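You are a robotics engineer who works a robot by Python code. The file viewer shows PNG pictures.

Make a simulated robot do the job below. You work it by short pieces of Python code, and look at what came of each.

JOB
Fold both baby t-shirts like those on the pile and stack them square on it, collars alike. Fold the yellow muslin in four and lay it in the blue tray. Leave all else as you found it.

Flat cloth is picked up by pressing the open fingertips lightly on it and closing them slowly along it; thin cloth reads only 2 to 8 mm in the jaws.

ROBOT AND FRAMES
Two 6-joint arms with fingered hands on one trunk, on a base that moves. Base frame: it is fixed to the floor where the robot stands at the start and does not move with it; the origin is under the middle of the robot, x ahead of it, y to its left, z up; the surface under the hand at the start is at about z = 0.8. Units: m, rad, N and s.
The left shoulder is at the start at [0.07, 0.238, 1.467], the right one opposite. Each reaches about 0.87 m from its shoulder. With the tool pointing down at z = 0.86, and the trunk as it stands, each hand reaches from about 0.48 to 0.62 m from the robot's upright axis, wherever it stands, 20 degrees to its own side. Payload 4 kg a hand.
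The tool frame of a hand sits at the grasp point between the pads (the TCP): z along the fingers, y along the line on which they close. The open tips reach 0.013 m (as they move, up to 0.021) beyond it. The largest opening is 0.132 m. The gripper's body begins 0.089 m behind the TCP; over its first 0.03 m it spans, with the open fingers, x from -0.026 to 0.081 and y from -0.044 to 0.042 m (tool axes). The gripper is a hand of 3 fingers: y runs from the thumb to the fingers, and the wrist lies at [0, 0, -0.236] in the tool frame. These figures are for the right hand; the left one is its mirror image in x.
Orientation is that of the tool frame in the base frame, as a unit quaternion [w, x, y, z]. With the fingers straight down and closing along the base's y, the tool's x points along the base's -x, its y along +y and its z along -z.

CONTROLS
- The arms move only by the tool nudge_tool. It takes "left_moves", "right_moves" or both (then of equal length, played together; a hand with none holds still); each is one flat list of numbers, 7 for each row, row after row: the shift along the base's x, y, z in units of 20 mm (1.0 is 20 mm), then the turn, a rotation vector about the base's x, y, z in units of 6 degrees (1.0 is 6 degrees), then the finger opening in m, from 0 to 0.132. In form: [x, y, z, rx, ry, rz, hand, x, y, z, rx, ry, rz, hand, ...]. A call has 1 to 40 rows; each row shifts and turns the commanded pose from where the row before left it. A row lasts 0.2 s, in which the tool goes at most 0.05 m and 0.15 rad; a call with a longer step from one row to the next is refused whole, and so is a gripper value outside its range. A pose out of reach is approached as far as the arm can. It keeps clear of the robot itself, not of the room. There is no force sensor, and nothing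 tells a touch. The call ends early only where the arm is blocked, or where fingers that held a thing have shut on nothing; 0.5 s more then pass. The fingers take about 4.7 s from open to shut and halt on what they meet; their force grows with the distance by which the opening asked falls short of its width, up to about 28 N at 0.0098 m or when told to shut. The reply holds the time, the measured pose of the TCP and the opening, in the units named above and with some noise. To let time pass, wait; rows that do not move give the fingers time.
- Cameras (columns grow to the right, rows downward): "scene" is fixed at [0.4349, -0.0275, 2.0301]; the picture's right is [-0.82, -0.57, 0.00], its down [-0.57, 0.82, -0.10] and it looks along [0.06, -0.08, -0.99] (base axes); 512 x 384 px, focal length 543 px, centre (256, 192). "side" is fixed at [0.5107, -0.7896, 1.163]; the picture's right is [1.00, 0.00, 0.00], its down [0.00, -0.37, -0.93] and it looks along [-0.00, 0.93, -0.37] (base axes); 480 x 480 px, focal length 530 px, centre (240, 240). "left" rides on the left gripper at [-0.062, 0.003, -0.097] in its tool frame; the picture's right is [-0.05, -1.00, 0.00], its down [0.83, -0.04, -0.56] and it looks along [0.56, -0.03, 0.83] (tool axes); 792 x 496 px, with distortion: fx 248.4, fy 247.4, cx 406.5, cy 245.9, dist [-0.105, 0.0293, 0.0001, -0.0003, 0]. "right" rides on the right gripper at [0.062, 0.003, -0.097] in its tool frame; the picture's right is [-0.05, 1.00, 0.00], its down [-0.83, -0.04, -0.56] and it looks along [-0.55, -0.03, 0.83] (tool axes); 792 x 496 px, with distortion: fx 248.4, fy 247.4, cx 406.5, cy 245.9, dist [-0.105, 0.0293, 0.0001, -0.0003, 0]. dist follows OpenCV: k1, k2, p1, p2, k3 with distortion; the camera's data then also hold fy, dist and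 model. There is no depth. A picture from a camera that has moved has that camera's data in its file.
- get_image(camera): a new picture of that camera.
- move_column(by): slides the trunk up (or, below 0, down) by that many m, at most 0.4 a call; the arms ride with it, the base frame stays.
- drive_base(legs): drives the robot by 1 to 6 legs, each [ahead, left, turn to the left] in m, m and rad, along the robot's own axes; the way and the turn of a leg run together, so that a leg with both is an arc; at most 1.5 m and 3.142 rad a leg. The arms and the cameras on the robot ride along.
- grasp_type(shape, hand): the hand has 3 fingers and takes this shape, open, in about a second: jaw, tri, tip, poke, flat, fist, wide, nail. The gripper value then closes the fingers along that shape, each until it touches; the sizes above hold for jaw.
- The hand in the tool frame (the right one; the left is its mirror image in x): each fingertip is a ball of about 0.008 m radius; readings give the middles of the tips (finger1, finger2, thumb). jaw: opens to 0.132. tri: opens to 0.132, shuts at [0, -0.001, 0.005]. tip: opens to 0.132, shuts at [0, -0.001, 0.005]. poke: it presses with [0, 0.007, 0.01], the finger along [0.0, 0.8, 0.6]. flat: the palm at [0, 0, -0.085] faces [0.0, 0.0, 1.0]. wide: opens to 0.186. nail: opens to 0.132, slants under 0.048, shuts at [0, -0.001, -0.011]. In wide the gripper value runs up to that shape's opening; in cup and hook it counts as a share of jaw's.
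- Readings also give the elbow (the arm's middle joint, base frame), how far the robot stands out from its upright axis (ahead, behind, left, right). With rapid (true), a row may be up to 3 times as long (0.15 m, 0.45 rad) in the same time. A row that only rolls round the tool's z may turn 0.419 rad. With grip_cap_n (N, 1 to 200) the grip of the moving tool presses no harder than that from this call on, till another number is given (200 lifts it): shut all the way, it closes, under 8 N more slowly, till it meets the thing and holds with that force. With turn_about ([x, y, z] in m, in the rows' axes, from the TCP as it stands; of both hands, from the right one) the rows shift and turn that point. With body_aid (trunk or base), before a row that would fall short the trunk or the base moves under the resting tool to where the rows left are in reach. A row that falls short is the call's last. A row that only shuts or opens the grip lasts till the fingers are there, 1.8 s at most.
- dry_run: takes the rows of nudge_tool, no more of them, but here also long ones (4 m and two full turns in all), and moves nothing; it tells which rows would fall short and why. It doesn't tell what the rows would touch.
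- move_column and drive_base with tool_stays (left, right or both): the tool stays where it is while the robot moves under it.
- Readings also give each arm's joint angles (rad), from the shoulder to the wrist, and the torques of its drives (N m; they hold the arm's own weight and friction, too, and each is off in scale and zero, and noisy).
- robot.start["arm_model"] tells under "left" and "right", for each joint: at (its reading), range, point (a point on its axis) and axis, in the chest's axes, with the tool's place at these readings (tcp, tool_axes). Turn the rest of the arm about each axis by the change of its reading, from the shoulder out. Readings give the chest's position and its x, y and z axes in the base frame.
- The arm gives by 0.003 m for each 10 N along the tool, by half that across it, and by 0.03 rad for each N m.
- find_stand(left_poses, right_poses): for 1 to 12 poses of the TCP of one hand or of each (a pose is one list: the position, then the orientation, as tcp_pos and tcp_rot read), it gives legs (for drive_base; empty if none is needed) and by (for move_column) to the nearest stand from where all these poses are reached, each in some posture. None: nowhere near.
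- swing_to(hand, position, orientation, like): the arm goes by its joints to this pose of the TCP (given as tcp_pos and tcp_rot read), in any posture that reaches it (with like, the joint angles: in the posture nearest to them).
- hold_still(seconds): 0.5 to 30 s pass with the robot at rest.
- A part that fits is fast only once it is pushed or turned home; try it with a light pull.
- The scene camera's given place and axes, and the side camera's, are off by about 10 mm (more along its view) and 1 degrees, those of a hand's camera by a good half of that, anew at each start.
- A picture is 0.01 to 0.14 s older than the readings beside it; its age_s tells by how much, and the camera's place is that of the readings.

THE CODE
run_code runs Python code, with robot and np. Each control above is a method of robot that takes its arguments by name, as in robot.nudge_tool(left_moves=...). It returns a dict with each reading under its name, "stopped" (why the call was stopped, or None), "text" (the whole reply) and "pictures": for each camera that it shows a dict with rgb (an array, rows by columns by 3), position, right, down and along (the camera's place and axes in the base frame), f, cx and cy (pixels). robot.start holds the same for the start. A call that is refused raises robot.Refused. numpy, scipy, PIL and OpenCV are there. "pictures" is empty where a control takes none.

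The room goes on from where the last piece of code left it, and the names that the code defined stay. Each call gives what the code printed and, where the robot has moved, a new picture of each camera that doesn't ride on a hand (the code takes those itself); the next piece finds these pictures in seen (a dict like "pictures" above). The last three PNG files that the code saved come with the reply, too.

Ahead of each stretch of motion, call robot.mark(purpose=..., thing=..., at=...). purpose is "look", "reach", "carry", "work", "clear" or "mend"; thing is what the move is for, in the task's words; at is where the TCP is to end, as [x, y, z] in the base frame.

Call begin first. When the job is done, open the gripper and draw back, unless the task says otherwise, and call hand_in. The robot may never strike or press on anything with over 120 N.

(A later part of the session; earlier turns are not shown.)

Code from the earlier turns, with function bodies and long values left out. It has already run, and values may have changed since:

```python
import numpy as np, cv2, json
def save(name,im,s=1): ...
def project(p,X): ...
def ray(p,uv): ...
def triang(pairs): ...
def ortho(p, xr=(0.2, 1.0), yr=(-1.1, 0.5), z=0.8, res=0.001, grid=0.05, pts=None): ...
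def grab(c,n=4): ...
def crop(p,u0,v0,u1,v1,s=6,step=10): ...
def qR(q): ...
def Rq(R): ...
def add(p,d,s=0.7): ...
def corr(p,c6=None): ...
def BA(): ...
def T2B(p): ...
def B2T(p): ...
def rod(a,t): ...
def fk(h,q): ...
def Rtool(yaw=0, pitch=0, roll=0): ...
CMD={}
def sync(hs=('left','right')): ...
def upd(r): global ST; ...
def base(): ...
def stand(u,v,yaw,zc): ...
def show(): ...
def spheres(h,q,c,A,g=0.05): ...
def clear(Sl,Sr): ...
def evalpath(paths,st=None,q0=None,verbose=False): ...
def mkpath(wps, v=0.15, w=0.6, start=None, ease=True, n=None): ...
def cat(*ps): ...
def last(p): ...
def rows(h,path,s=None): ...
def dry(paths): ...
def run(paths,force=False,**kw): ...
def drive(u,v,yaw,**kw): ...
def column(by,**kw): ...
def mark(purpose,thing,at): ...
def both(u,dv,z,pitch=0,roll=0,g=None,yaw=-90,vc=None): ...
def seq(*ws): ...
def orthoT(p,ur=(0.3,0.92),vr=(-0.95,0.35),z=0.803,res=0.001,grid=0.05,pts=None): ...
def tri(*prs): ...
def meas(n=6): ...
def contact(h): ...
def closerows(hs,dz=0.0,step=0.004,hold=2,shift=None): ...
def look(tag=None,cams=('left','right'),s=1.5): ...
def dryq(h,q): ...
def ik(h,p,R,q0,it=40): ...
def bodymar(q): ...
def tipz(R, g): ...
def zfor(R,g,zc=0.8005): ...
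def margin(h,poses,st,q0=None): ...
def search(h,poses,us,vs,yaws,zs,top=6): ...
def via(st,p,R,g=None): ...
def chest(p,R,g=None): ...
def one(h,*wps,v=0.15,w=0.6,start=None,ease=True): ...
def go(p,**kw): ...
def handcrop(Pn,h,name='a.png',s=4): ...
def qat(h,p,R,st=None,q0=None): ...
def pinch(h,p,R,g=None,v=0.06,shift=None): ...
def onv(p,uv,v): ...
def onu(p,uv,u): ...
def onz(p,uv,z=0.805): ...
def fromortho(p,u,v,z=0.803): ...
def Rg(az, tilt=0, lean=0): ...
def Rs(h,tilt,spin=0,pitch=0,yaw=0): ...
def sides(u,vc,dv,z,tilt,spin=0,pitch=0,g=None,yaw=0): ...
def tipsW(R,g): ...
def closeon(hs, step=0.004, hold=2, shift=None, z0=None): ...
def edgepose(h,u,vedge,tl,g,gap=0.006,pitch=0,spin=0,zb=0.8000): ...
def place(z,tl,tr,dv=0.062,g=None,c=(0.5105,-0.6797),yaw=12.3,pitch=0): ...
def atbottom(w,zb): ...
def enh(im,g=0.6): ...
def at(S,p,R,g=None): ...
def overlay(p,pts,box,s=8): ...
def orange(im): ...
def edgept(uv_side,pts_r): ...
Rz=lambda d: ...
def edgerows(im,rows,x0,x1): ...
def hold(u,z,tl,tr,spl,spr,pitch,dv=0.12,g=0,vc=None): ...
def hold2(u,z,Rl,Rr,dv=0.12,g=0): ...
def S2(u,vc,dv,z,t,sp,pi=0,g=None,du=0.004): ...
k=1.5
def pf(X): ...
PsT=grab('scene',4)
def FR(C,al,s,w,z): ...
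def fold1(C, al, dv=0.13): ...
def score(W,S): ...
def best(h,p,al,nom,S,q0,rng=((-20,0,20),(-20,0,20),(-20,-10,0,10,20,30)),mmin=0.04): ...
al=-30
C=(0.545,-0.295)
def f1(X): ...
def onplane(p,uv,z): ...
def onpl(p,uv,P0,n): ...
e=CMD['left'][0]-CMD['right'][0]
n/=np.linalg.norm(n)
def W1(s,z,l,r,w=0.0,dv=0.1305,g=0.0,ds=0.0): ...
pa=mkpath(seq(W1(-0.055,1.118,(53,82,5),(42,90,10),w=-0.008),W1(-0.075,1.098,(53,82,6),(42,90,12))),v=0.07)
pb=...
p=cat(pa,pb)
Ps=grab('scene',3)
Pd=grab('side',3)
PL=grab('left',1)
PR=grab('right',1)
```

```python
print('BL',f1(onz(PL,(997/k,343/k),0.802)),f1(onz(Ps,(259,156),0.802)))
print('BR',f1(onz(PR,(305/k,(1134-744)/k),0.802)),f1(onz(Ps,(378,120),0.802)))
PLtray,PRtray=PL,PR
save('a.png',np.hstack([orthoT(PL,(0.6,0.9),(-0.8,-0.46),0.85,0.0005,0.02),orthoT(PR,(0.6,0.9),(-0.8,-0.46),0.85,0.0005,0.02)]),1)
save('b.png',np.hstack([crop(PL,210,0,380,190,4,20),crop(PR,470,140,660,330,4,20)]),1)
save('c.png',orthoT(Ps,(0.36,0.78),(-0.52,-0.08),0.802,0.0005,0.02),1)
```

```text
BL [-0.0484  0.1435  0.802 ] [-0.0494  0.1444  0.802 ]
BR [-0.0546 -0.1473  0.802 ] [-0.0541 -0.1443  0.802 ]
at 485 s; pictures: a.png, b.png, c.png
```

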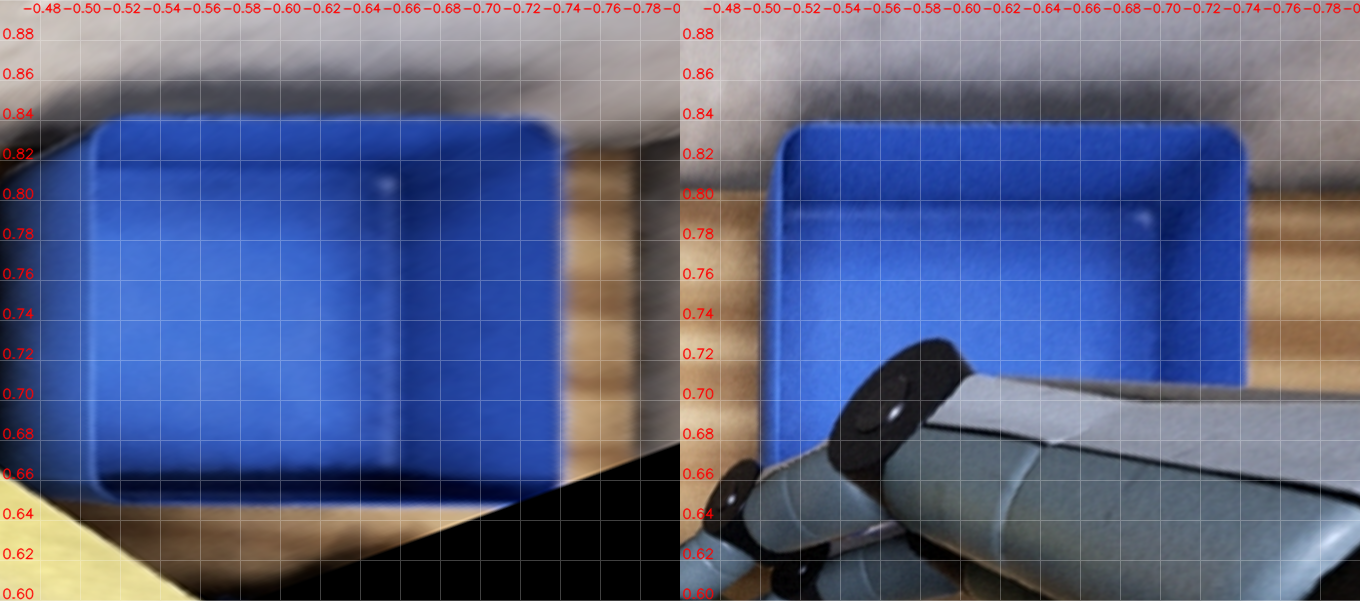

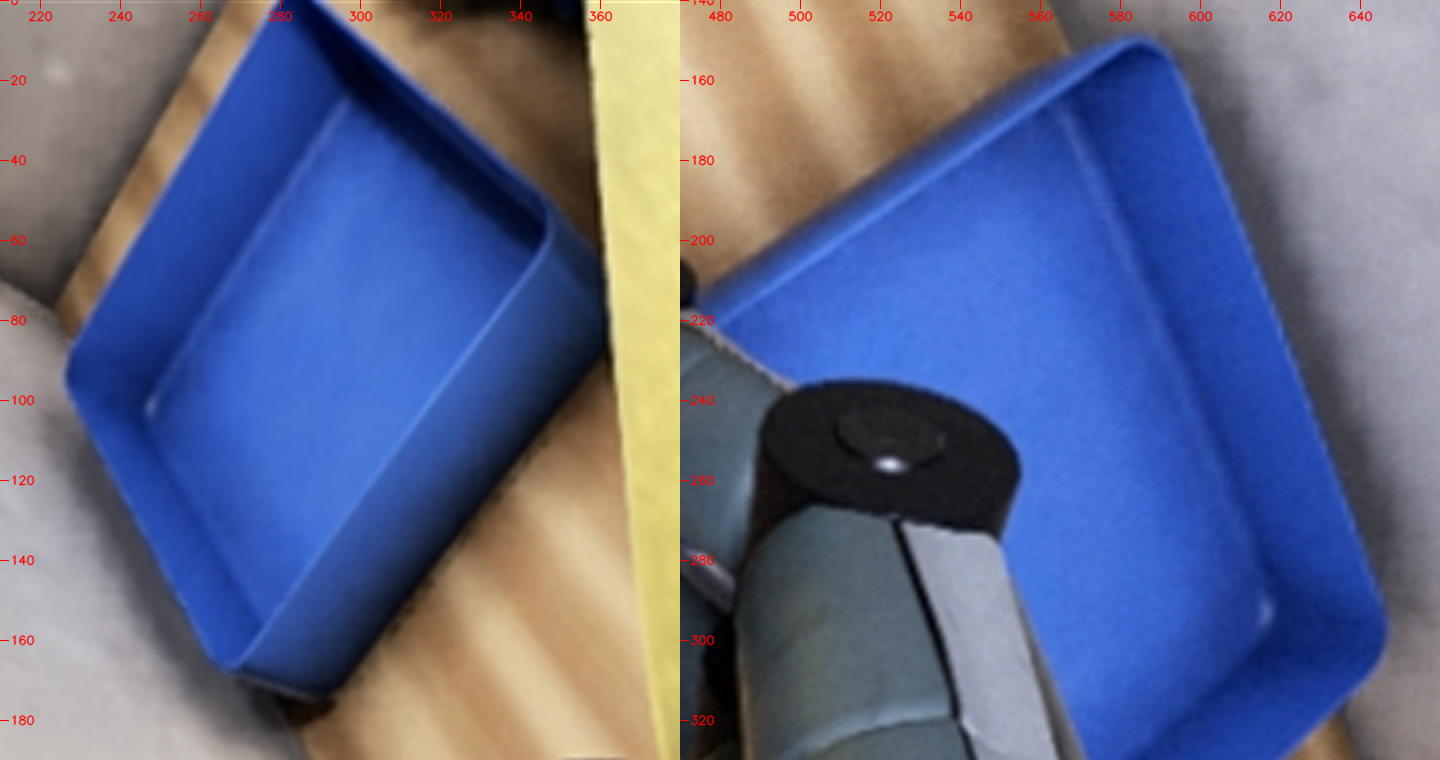

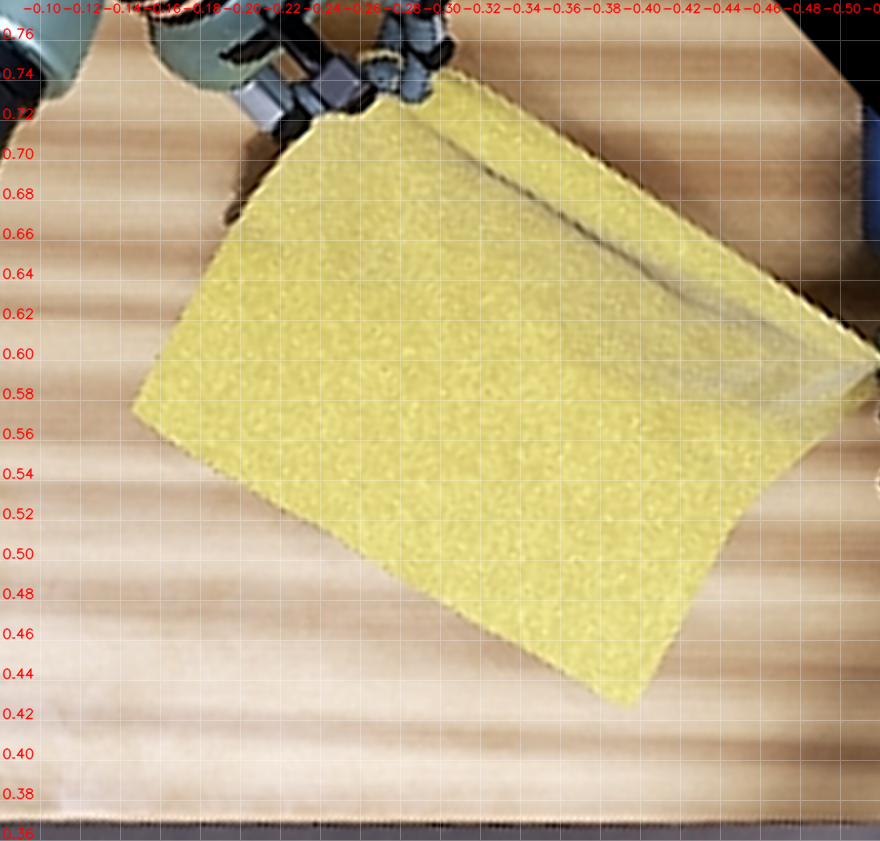

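```python
p=mkpath(seq(W1(0.072,0.946,(42,66,17),(28,90,20)),W1(0.03,0.925,(42,50,15),(28,90,28)),W1(-0.005,0.895,(41,32,13),(30,90,35)),W1(-0.034,0.848,(40,12,10),(33,90,42))),v=0.09,w=0.5)
print(evalpath(p)[0]); go(p); show()
Ps=grab('scene',3); Pd=grab('side',3); PL=grab('left',1); PR=grab('right',1); look()
save('c.png',orthoT(Ps,(0.36,0.78),(-0.52,-0.08),0.802,0.0005,0.02),1)
```

```text
{'err': np.float64(0.0002), 'marL': np.float64(0.27), 'marR': np.float64(0.09), 'dq': np.float64(0.15), 'arms': np.float64(0.216), 'wall': np.float64(0.088), 'table': np.float64(0.068)}
rows 12 {'err': np.float64(0.0002), 'marL': np.float64(0.27), 'marR': np.float64(0.09), 'dq': np.float64(0.15), 'arms': np.float64(0.216), 'wall': np.float64(0.088), 'table': np.float64(0.068)}
t 488.7 chest [ 0.03  -0.021  1.352] yaw -28.0 travel [-0.798, 0.142] out [0.58, 0.27, 0.34, 0.31]
left [ 0.5801 -0.1651  0.8494] err [-0.7 -0.1  1.4] rot err 0.005 w 0.0011 tips [[-0.0122, 0.002, 0.0018], [0.0118, 0.0055, 0.0034], [0.0009, -0.0021, 0.0002]] 
   q [0.377, 0.099, 0.0, 1.168, 0.81, -1.468, -1.55] tau [11.86, 2.03, -0.24, 4.19, 0.6, 0.03, 0.0]
right [ 0.4498 -0.3902  0.849 ] err [-0.5  0.9  1. ] rot err 0.007 w 0.0044 tips [[0.0125, 0.0077, 0.0038], [-0.0121, 0.0032, 0.002], [0.0002, -0.003, 0.0003]] 
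   q [-0.023, 0.04, 0.0, 1.583, 0.737, -0.941, -0.428] tau [7.61, -0.03, -0.34, 6.43, 0.42, 0.36, 0.08]
at 489 s; pictures: scene, side, a.png, c.png
```

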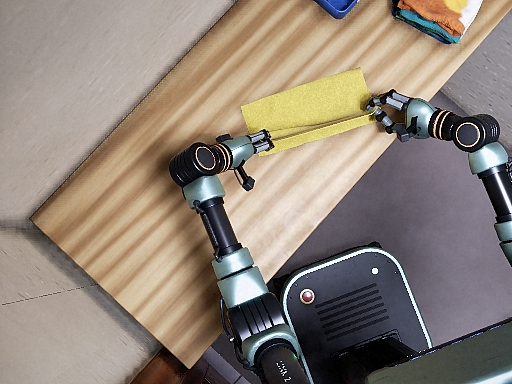

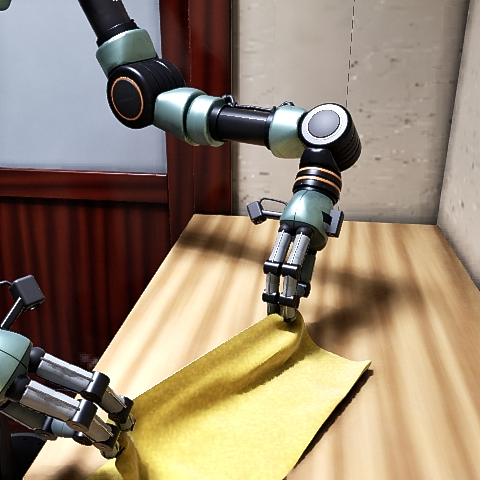

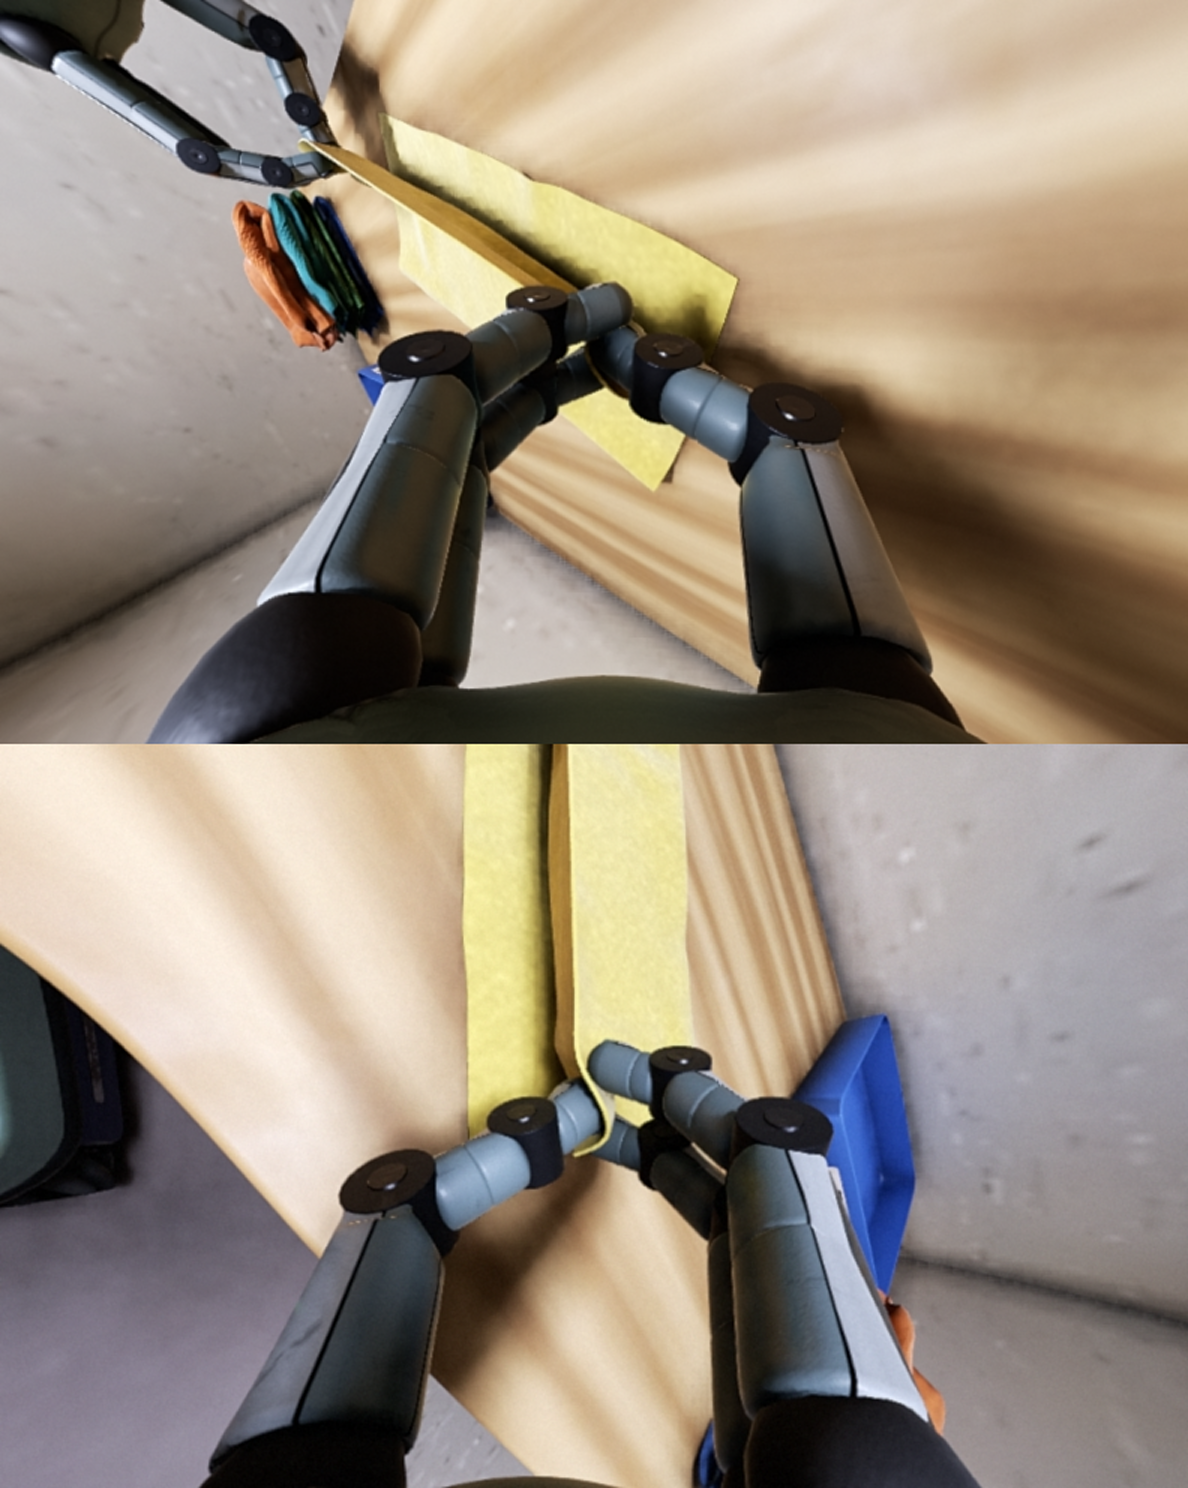

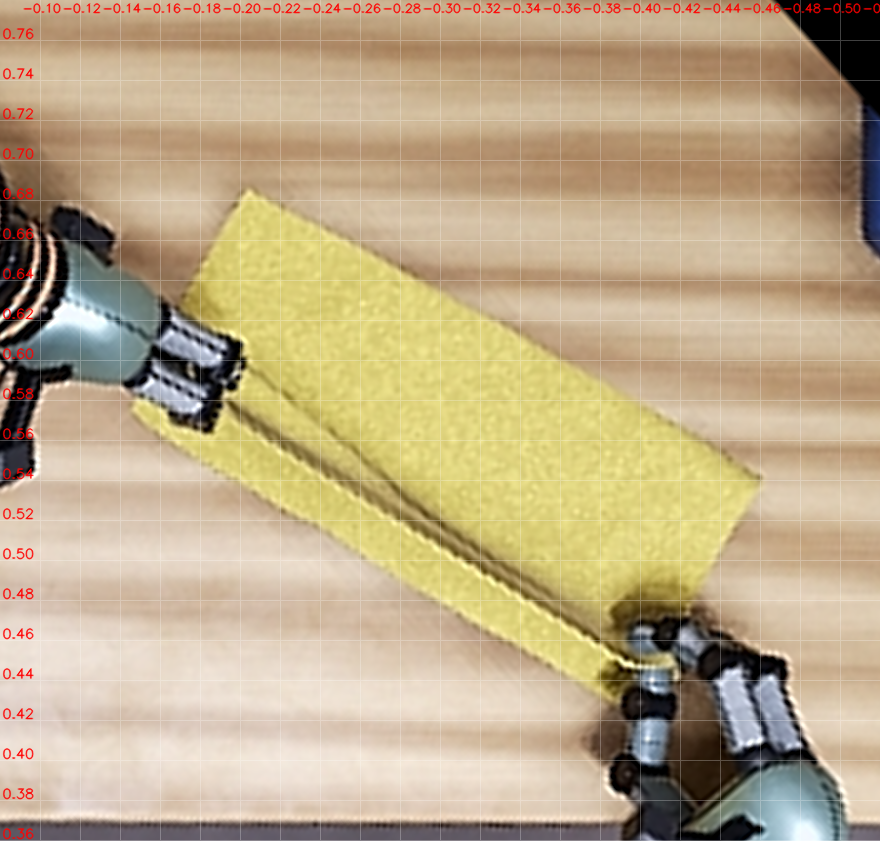

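```python
save('a.png',crop(Pd,230,280,390,400,7,10),1)
save('b.png',crop(PR,300,0,500,300,4,20),1)
print('crease L',f1(onz(Ps,fromortho(Ps,0.685,-0.204,0.802),0.806)),f1(onz(PL,(656/k,491/k),0.806)),f1(onz(Pd,(371,362),0.806)))
print('crease R',f1(onz(Ps,fromortho(Ps,0.541,-0.461,0.802),0.806)))
print('BL',f1(onz(PL,(738/k,279/k),0.802)),'BR',f1(onz(PL,(381/k,113/k),0.802)))
```

```text
crease L [0.0747 0.149  0.806 ] [0.0832 0.1465 0.806 ] [0.0704 0.1579 0.806 ]
crease R [ 0.0785 -0.1445  0.806 ]
BL [-0.0485  0.1423  0.802 ] BR [-0.0538 -0.145   0.802 ]
at 489 s; pictures: a.png, b.png
```

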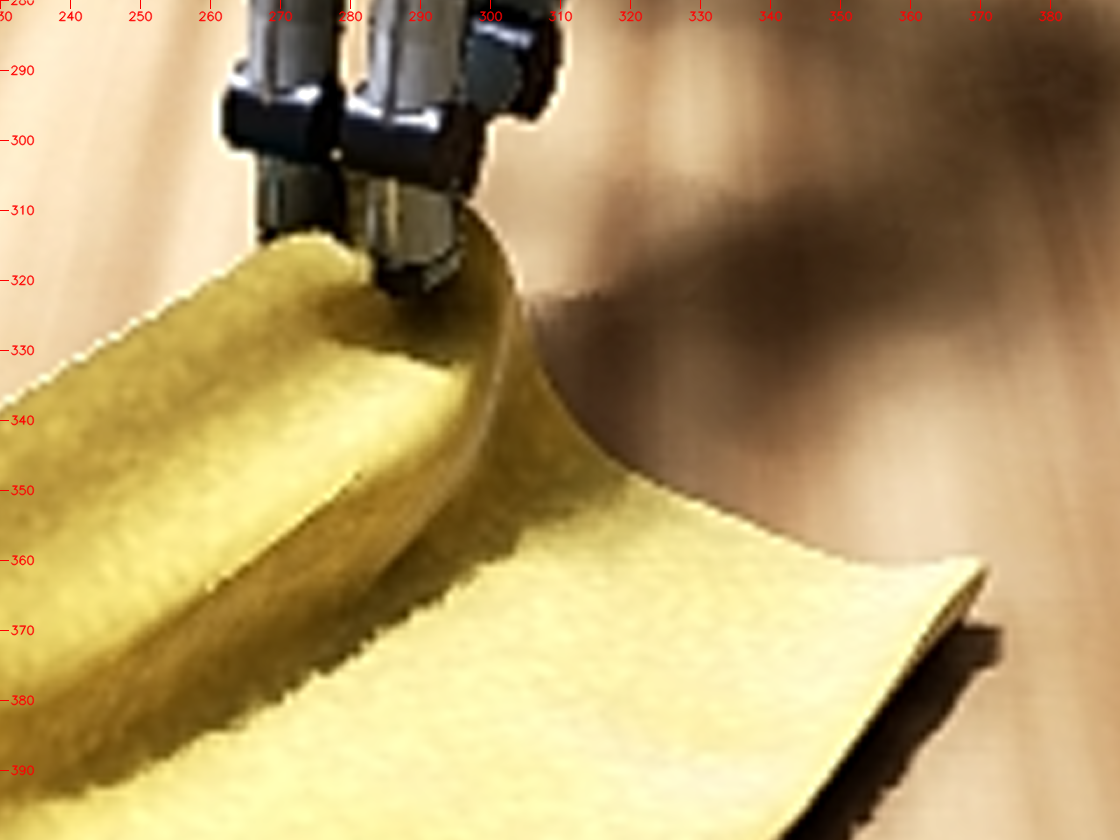

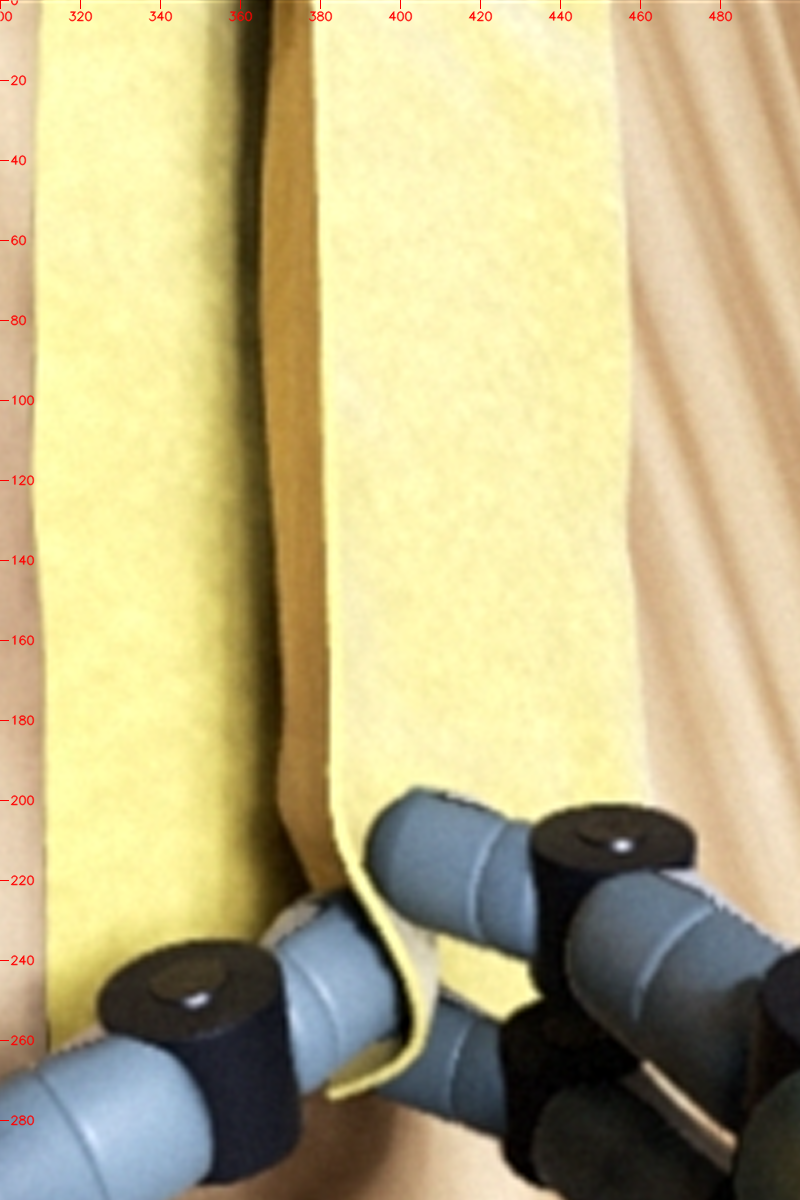

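```python
n1=Rz(al)@[0,1,0]; P0=FR(C,al,0,0.147,0)
pts=np.array([f1(onpl(Pd,uv,P0,n1)) for uv in [(371,361),(355,361),(335,354),(318,347),(308,335),(303,322),(297,309)]]); print(pts)
print(np.linalg.norm(np.diff(pts,axis=0),axis=1).sum(), f1(CMD['left'][0]))
print(f1(tri((Pd,(371,361.5)),(PL,(656/k,491/k)),(Ps,fromortho(Ps,0.685,-0.204,0.802)))[0]))
```

```text
[[ 0.0744  0.147   0.815 ]
 [ 0.0555  0.147   0.8071]
 [ 0.03    0.147   0.8062]
 [ 0.0073  0.147   0.8068]
 [-0.0072  0.147   0.8181]
 [-0.015   0.147   0.8333]
 [-0.0241  0.147   0.848 ]]
0.12146479892242215 [-0.034   0.1305  0.848 ]
[0.0732 0.1491 0.8126]
at 489 s; pictures: none, as the robot has not moved
```

```python
def W1z(s,zl,zr,l,r,**k):
    w=W1(s,zl,l,r,**k); w['right']=(np.array([*w['right'][0][:2],zr]),)+w['right'][1:]; return w
pa=mkpath(seq(W1(-0.003,0.903,(41,32,13),(30,90,35)),W1(0.045,0.936,(42,52,15),(28,90,27)),W1z(0.103,0.941,0.945,(42,70,18),(28,90,18))),v=0.10,w=0.6)
pb=mkpath(seq(W1z(0.082,0.934,0.940,(42,66,17),(28,90,20)),W1z(0.04,0.914,0.919,(42,50,15),(28,90,28)),W1z(0.0,0.885,0.888,(41,32,13),(30,90,35)),W1(-0.034,0.842,(40,12,10),(33,90,42))),v=0.09,w=0.5,start=last(pa))
p=cat(pa,pb); print(len(p['left']),evalpath(p)[0]); go(p); show()
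Ps=grab('scene',3); Pd=grab('side',3); PL=grab('left',1); PR=grab('right',1); look()
save('c.png',orthoT(Ps,(0.36,0.78),(-0.52,-0.08),0.802,0.0005,0.02),1); save('b.png',crop(Pd,230,280,390,400,7,10),1)
```

```text
22 {'err': np.float64(0.0001), 'marL': np.float64(0.27), 'marR': np.float64(0.09), 'dq': np.float64(0.16), 'arms': np.float64(0.216), 'wall': np.float64(0.088), 'table': np.float64(0.062)}
rows 22 {'err': np.float64(0.0001), 'marL': np.float64(0.27), 'marR': np.float64(0.09), 'dq': np.float64(0.16), 'arms': np.float64(0.216), 'wall': np.float64(0.088), 'table': np.float64(0.062)}
t 493.6 chest [ 0.029 -0.021  1.352] yaw -28.0 travel [-0.798, 0.142] out [0.58, 0.27, 0.34, 0.31]
left [ 0.5796 -0.1652  0.8436] err [-1.2 -0.2  1.6] rot err 0.004 w 0.0004 tips [[-0.0123, 0.0017, 0.0025], [0.0118, 0.0055, 0.0034], [0.0009, -0.0021, 0.0002]] 
   q [0.374, 0.098, 0.0, 1.152, 0.81, -1.45, -1.564] tau [11.18, 2.9, -0.09, 4.54, 0.42, 0.01, 0.12]
right [ 0.4489 -0.3903  0.8437] err [-1.4  0.8  1.7] rot err 0.009 w 0.0042 tips [[0.0125, 0.0077, 0.0038], [-0.0121, 0.0032, 0.002], [0.0002, -0.003, 0.0003]] 
   q [-0.024, 0.04, 0.0, 1.566, 0.752, -0.92, -0.449] tau [7.45, 0.67, -0.49, 6.42, 0.28, 0.33, 0.13]
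at 494 s; pictures: scene, side, a.png, c.png, b.png
```

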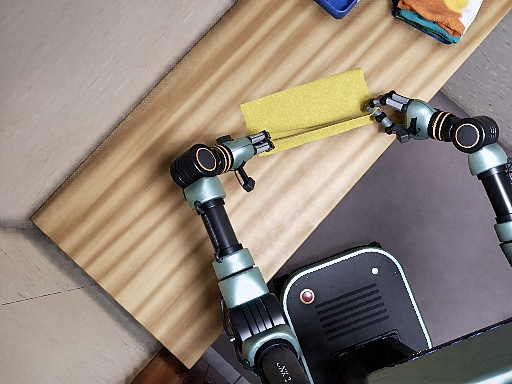

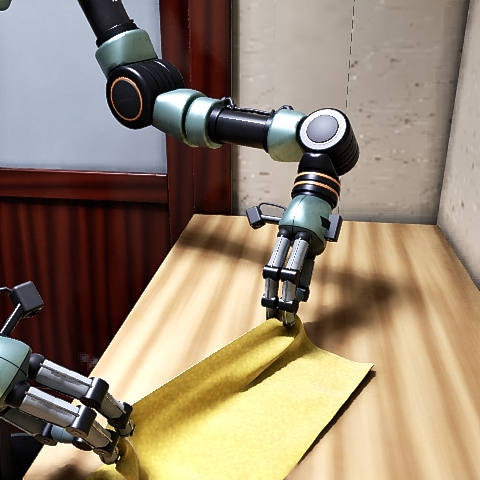

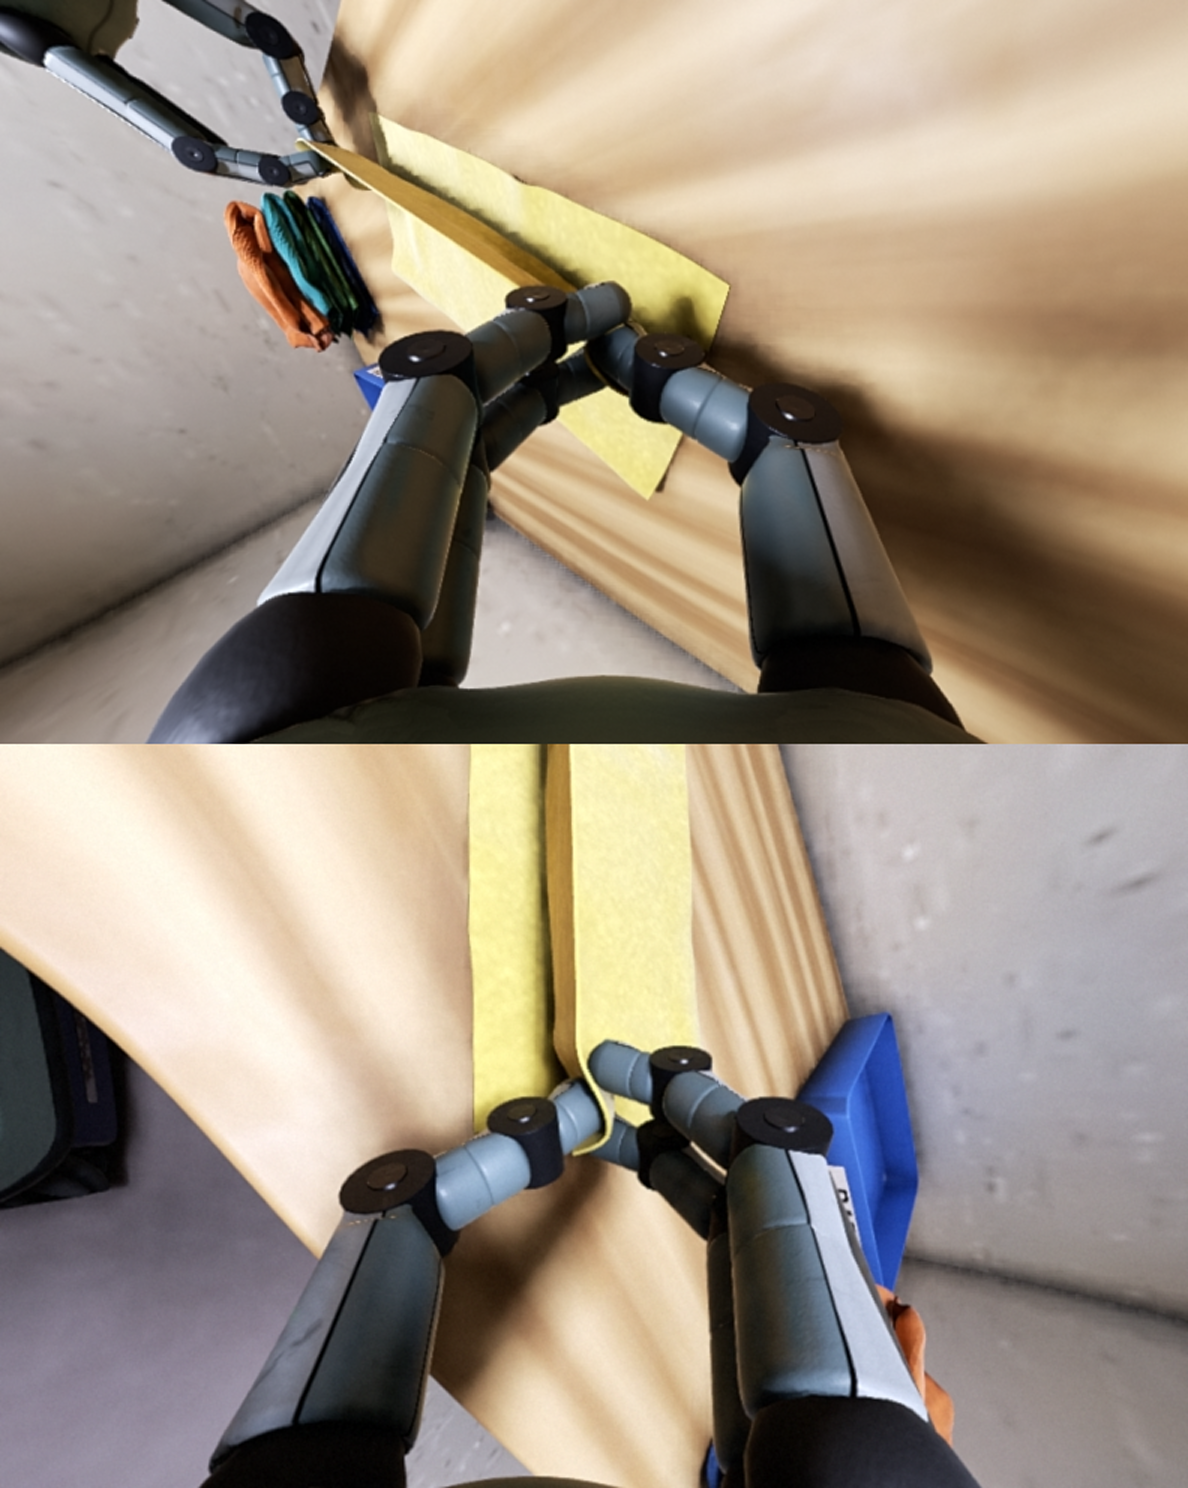

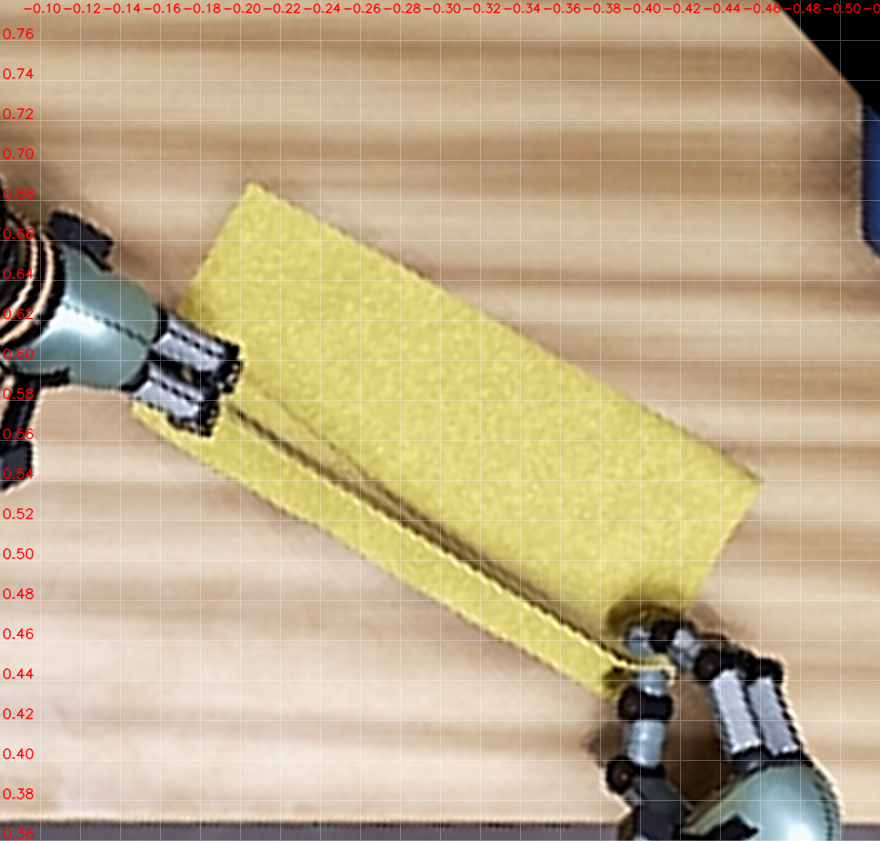

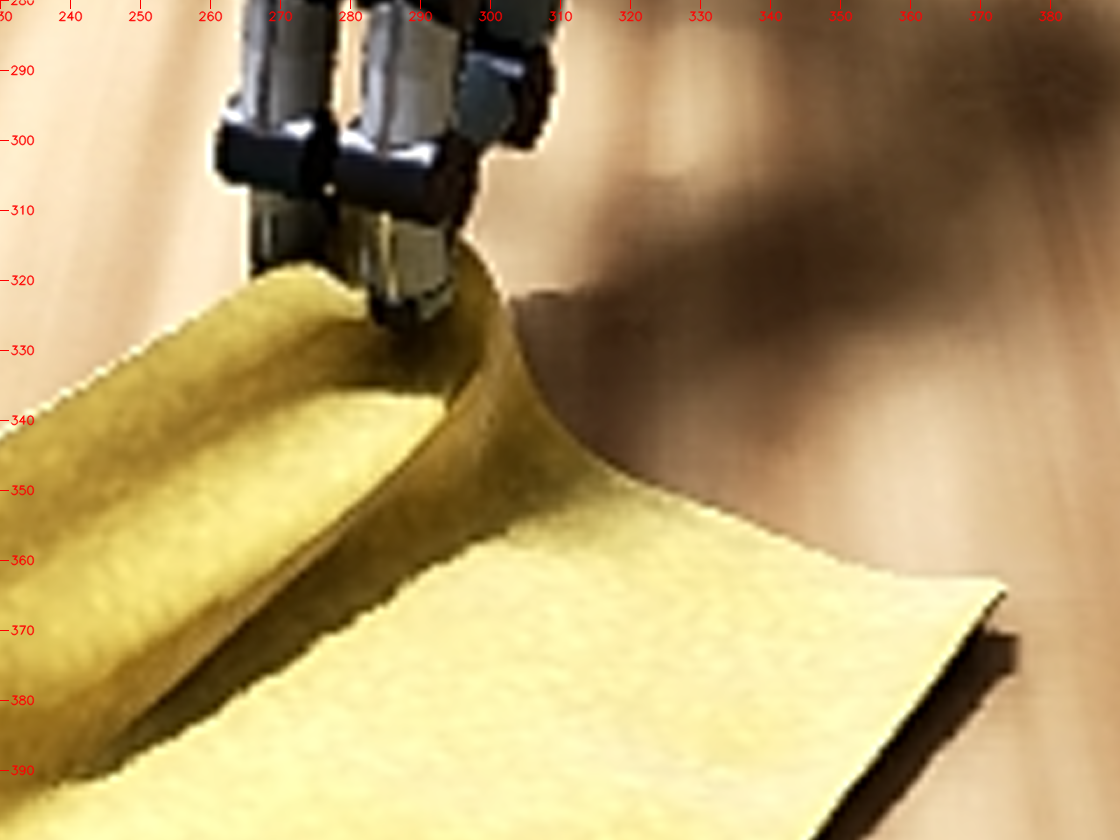

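```python
mark('mend','yellow muslin: set the first crease in the middle',FR(C,al,-0.04,0.13,0.825))
pa=mkpath(seq(W1(0.0,0.89,(41,30,13),(31,90,36)),W1(0.05,0.927,(42,48,15),(29,90,28)),W1z(0.102,0.939,0.941,(42,64,18),(28,90,20))),v=0.10,w=0.6)
pb=mkpath(seq(W1z(0.08,0.926,0.928,(42,58,17),(28,90,23)),W1z(0.04,0.893,0.895,(42,42,15),(29,90,30)),W1z(0.0,0.859,0.861,(41,26,13),(31,90,37)),W1(-0.034,0.834,(40,12,10),(33,90,42))),v=0.08,w=0.5,start=last(pa))
p=cat(pa,pb); print(len(p['left']),evalpath(p)[0]); go(p); show()
Ps=grab('scene',3); Pd=grab('side',3); PL=grab('left',1); PR=grab('right',1); look()
save('c.png',orthoT(Ps,(0.36,0.78),(-0.52,-0.08),0.802,0.0005,0.02),1); save('b.png',crop(Pd,230,280,390,400,7,10),1)
```

```text
22 {'err': np.float64(0.0001), 'marL': np.float64(0.27), 'marR': np.float64(0.09), 'dq': np.float64(0.15), 'arms': np.float64(0.216), 'wall': np.float64(0.089), 'table': np.float64(0.054)}
rows 22 {'err': np.float64(0.0001), 'marL': np.float64(0.27), 'marR': np.float64(0.09), 'dq': np.float64(0.15), 'arms': np.float64(0.216), 'wall': np.float64(0.089), 'table': np.float64(0.054)}
t 498.6 chest [ 0.03  -0.021  1.352] yaw -28.0 travel [-0.798, 0.142] out [0.58, 0.27, 0.34, 0.31]
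left [ 0.5798 -0.1659  0.8347] err [-1.  -1.   0.7] rot err 0.006 w 0.0 tips [[-0.0123, 0.0017, 0.0025], [0.0127, 0.0043, 0.004], [0.0009, -0.0021, 0.0002]] 
   q [0.386, 0.094, 0.0, 1.107, 0.81, -1.433, -1.583] tau [11.82, 2.88, -0.15, 4.3, 0.67, -0.05, 0.06]
right [ 0.4491 -0.39    0.8348] err [-1.2  1.   0.8] rot err 0.006 w 0.0042 tips [[0.0125, 0.0077, 0.0038], [-0.0121, 0.0032, 0.002], [0.0002, -0.003, 0.0003]] 
   q [-0.019, 0.04, 0.0, 1.534, 0.763, -0.906, -0.471] tau [7.63, -0.31, -0.32, 6.47, 0.34, 0.29, 0.11]
at 499 s; pictures: scene, side, a.png, c.png, b.png
```

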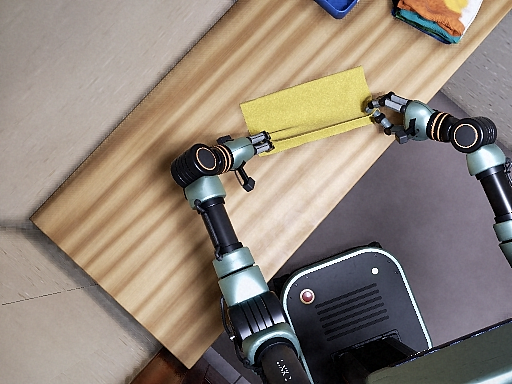

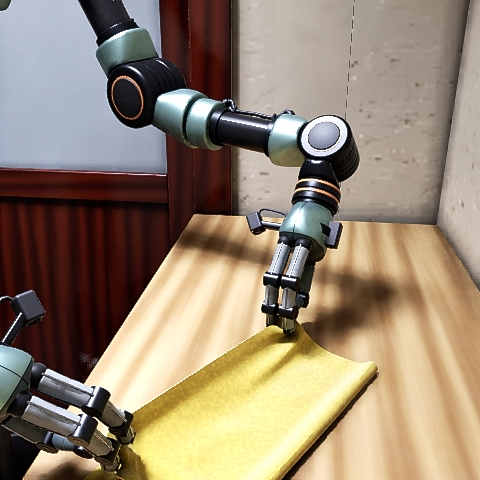

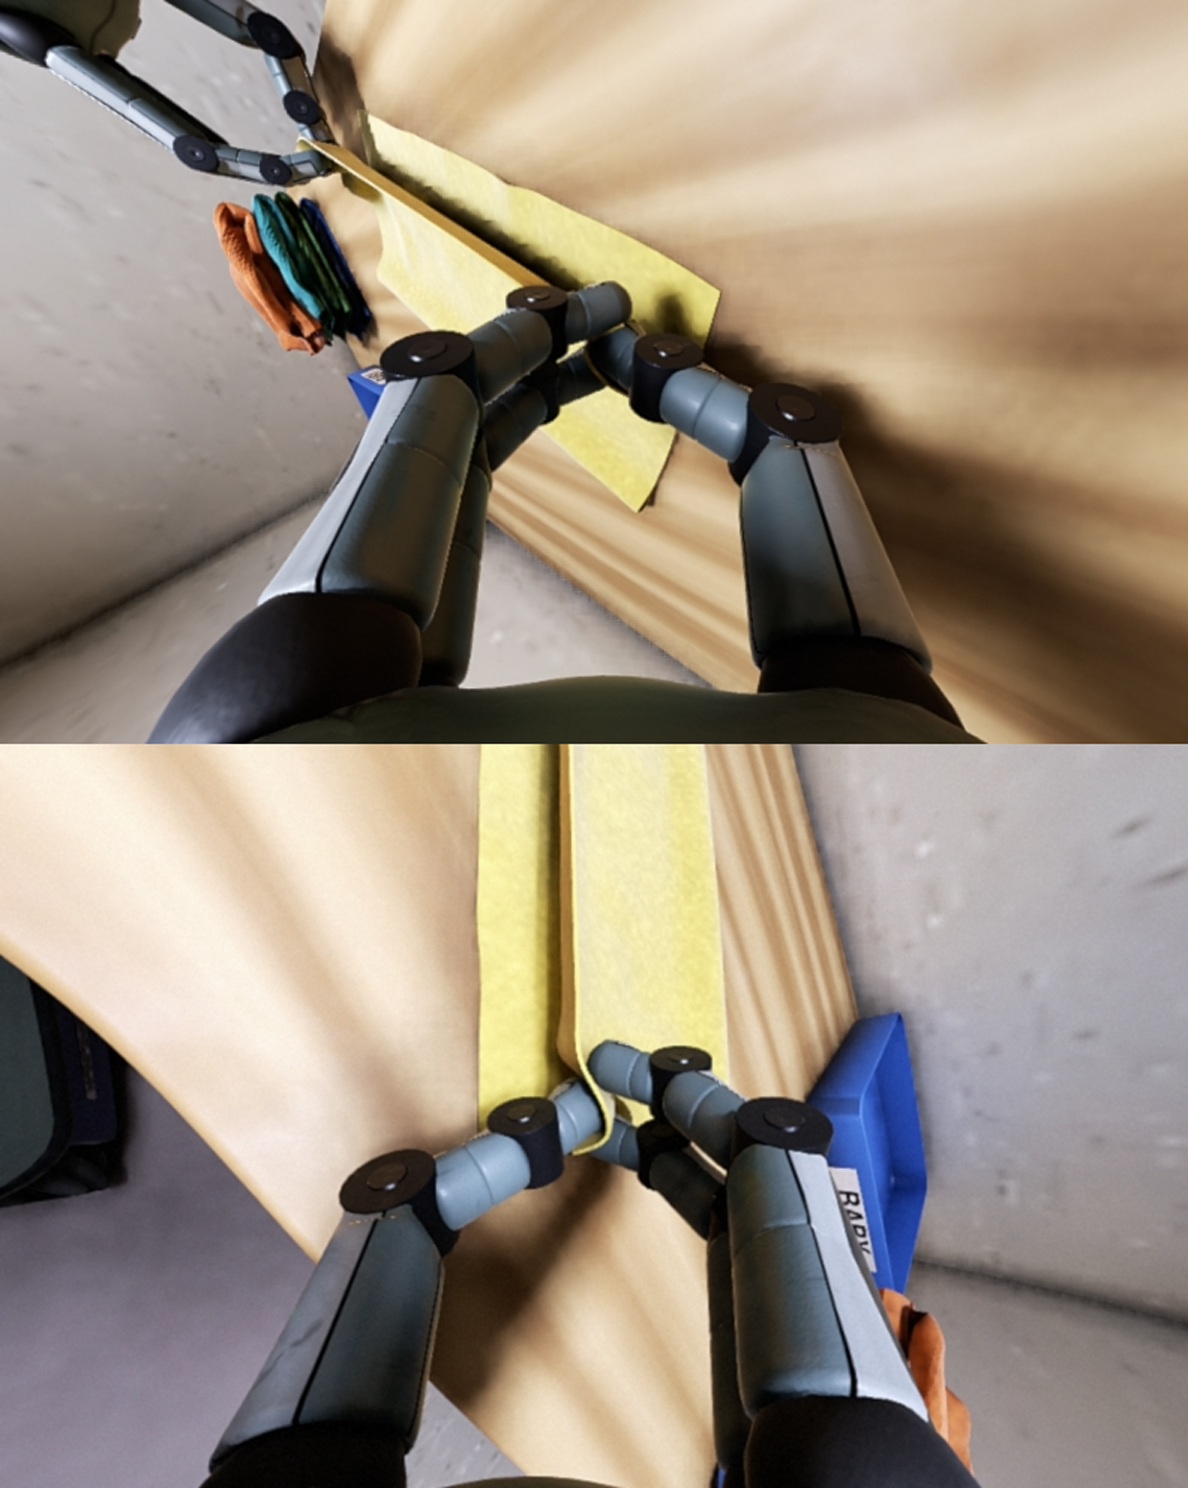

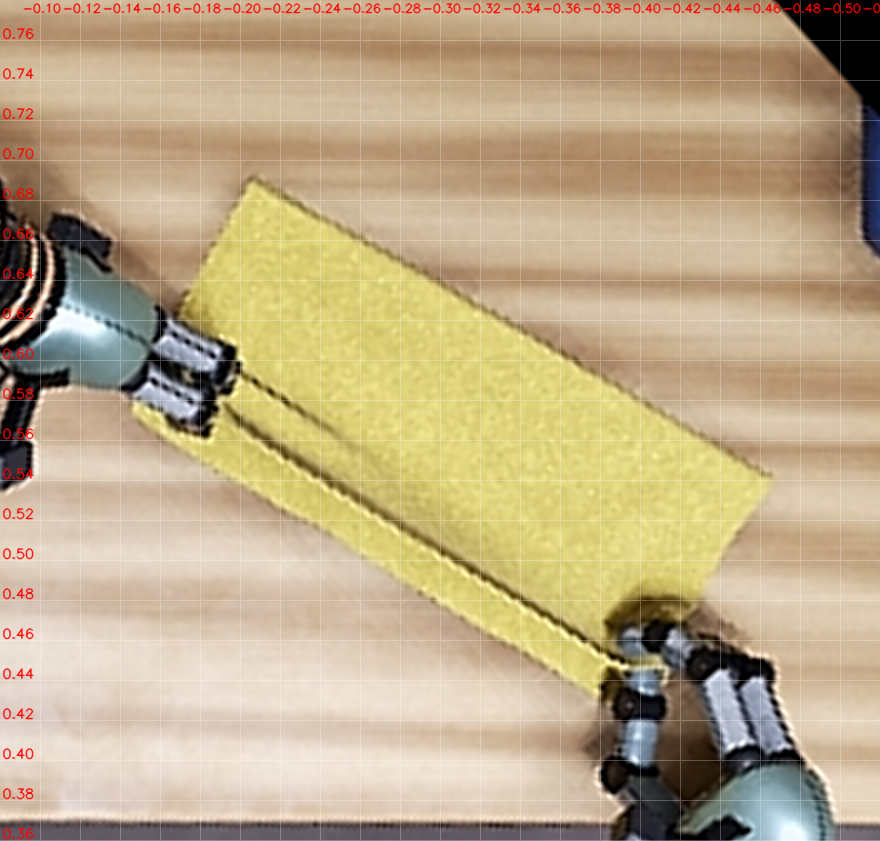

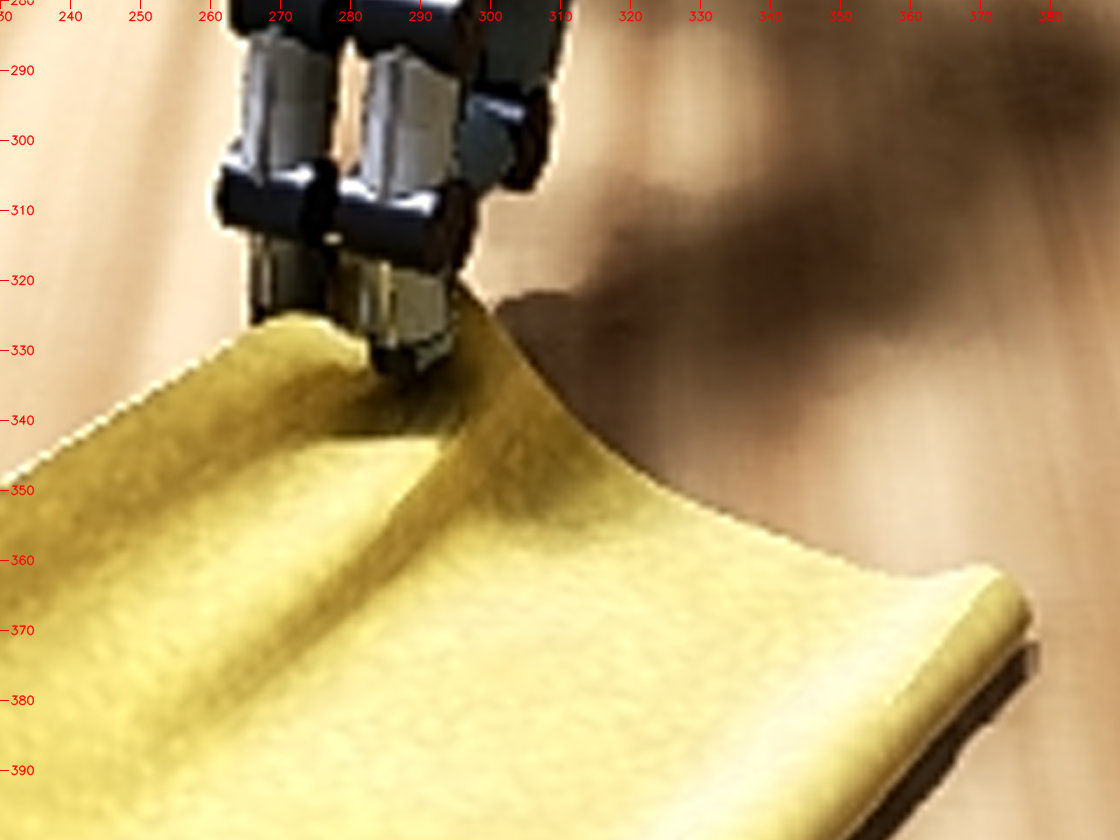

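```python
mark('work','yellow muslin: first fold, corners on corners',FR(C,al,-0.046,0.13,0.823))
p=mkpath(seq(W1(-0.046,0.8235,(41,5,8),(34,90,45))),v=0.04,w=0.4); go(p)
def rel(dl,dr,g,zb):
    l=(FR(C,al,-0.046+dl[0],0.1305+dl[1],0),Rs('left',41,5,8,al),g); r=(FR(C,al,-0.046+dr[0],-0.1305+dr[1],0),Rs('right',34,90,45,al),g)
    return atbottom({'left':l,'right':r},zb)
W=[rel((0,0.004),(-0.002,-0.002),0.016,0.806),rel((-0.003,0.018),(-0.010,-0.014),0.024,0.806),rel((-0.006,0.034),(-0.02,-0.028),0.026,0.812),rel((-0.006,0.042),(-0.024,-0.036),0.026,0.84)]
p=mkpath(seq(*W),v=0.05); print(evalpath(p)[0])
mark('clear','yellow muslin: let go of the corners',W[-1]['left'][0])
go(p); show()
Ps=grab('scene',3); Pd=grab('side',3); PL=grab('left',1); PR=grab('right',1); look()
save('c.png',orthoT(Ps,(0.36,0.78),(-0.52,-0.08),0.805,0.0005,0.02),1)
```

```text
rows 3 {'err': np.float64(0.0002), 'marL': np.float64(0.27), 'marR': np.float64(0.09), 'dq': np.float64(0.06), 'arms': np.float64(0.22), 'wall': np.float64(0.107), 'table': np.float64(0.04)}
{'err': np.float64(0.0002), 'marL': np.float64(0.27), 'marR': np.float64(0.09), 'dq': np.float64(0.04), 'arms': np.float64(0.22), 'wall': np.float64(0.106), 'table': np.float64(0.041)}
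rows 10 {'err': np.float64(0.0002), 'marL': np.float64(0.27), 'marR': np.float64(0.09), 'dq': np.float64(0.04), 'arms': np.float64(0.22), 'wall': np.float64(0.106), 'table': np.float64(0.041)}
t 502.1 chest [ 0.029 -0.021  1.352] yaw -28.0 travel [-0.798, 0.142] out [0.56, 0.27, 0.38, 0.35]
left [ 0.585  -0.1199  0.8668] err [-1.2 -0.3  1.3] rot err 0.003 w 0.0227 tips [[-0.0115, 0.0212, 0.0066], [0.012, 0.0204, 0.0059], [-0.0001, -0.0223, 0.0042]] 
   q [0.342, 0.206, 0.0, 1.244, 0.922, -1.546, -1.637] tau [11.58, 4.98, -0.38, 4.32, 0.82, -0.07, 0.07]
right [ 0.3999 -0.4035  0.8677] err [-1.2  0.7  1.8] rot err 0.003 w 0.0256 tips [[0.012, 0.0209, 0.005], [-0.0119, 0.0208, 0.005], [-0.0005, -0.0213, 0.0046]] 
   q [-0.162, 0.18, 0.0, 1.737, 0.902, -0.897, -0.45] tau [5.87, 1.3, -0.08, 6.7, 0.48, 0.33, 0.1]
at 502 s; pictures: scene, side, a.png, c.png
```

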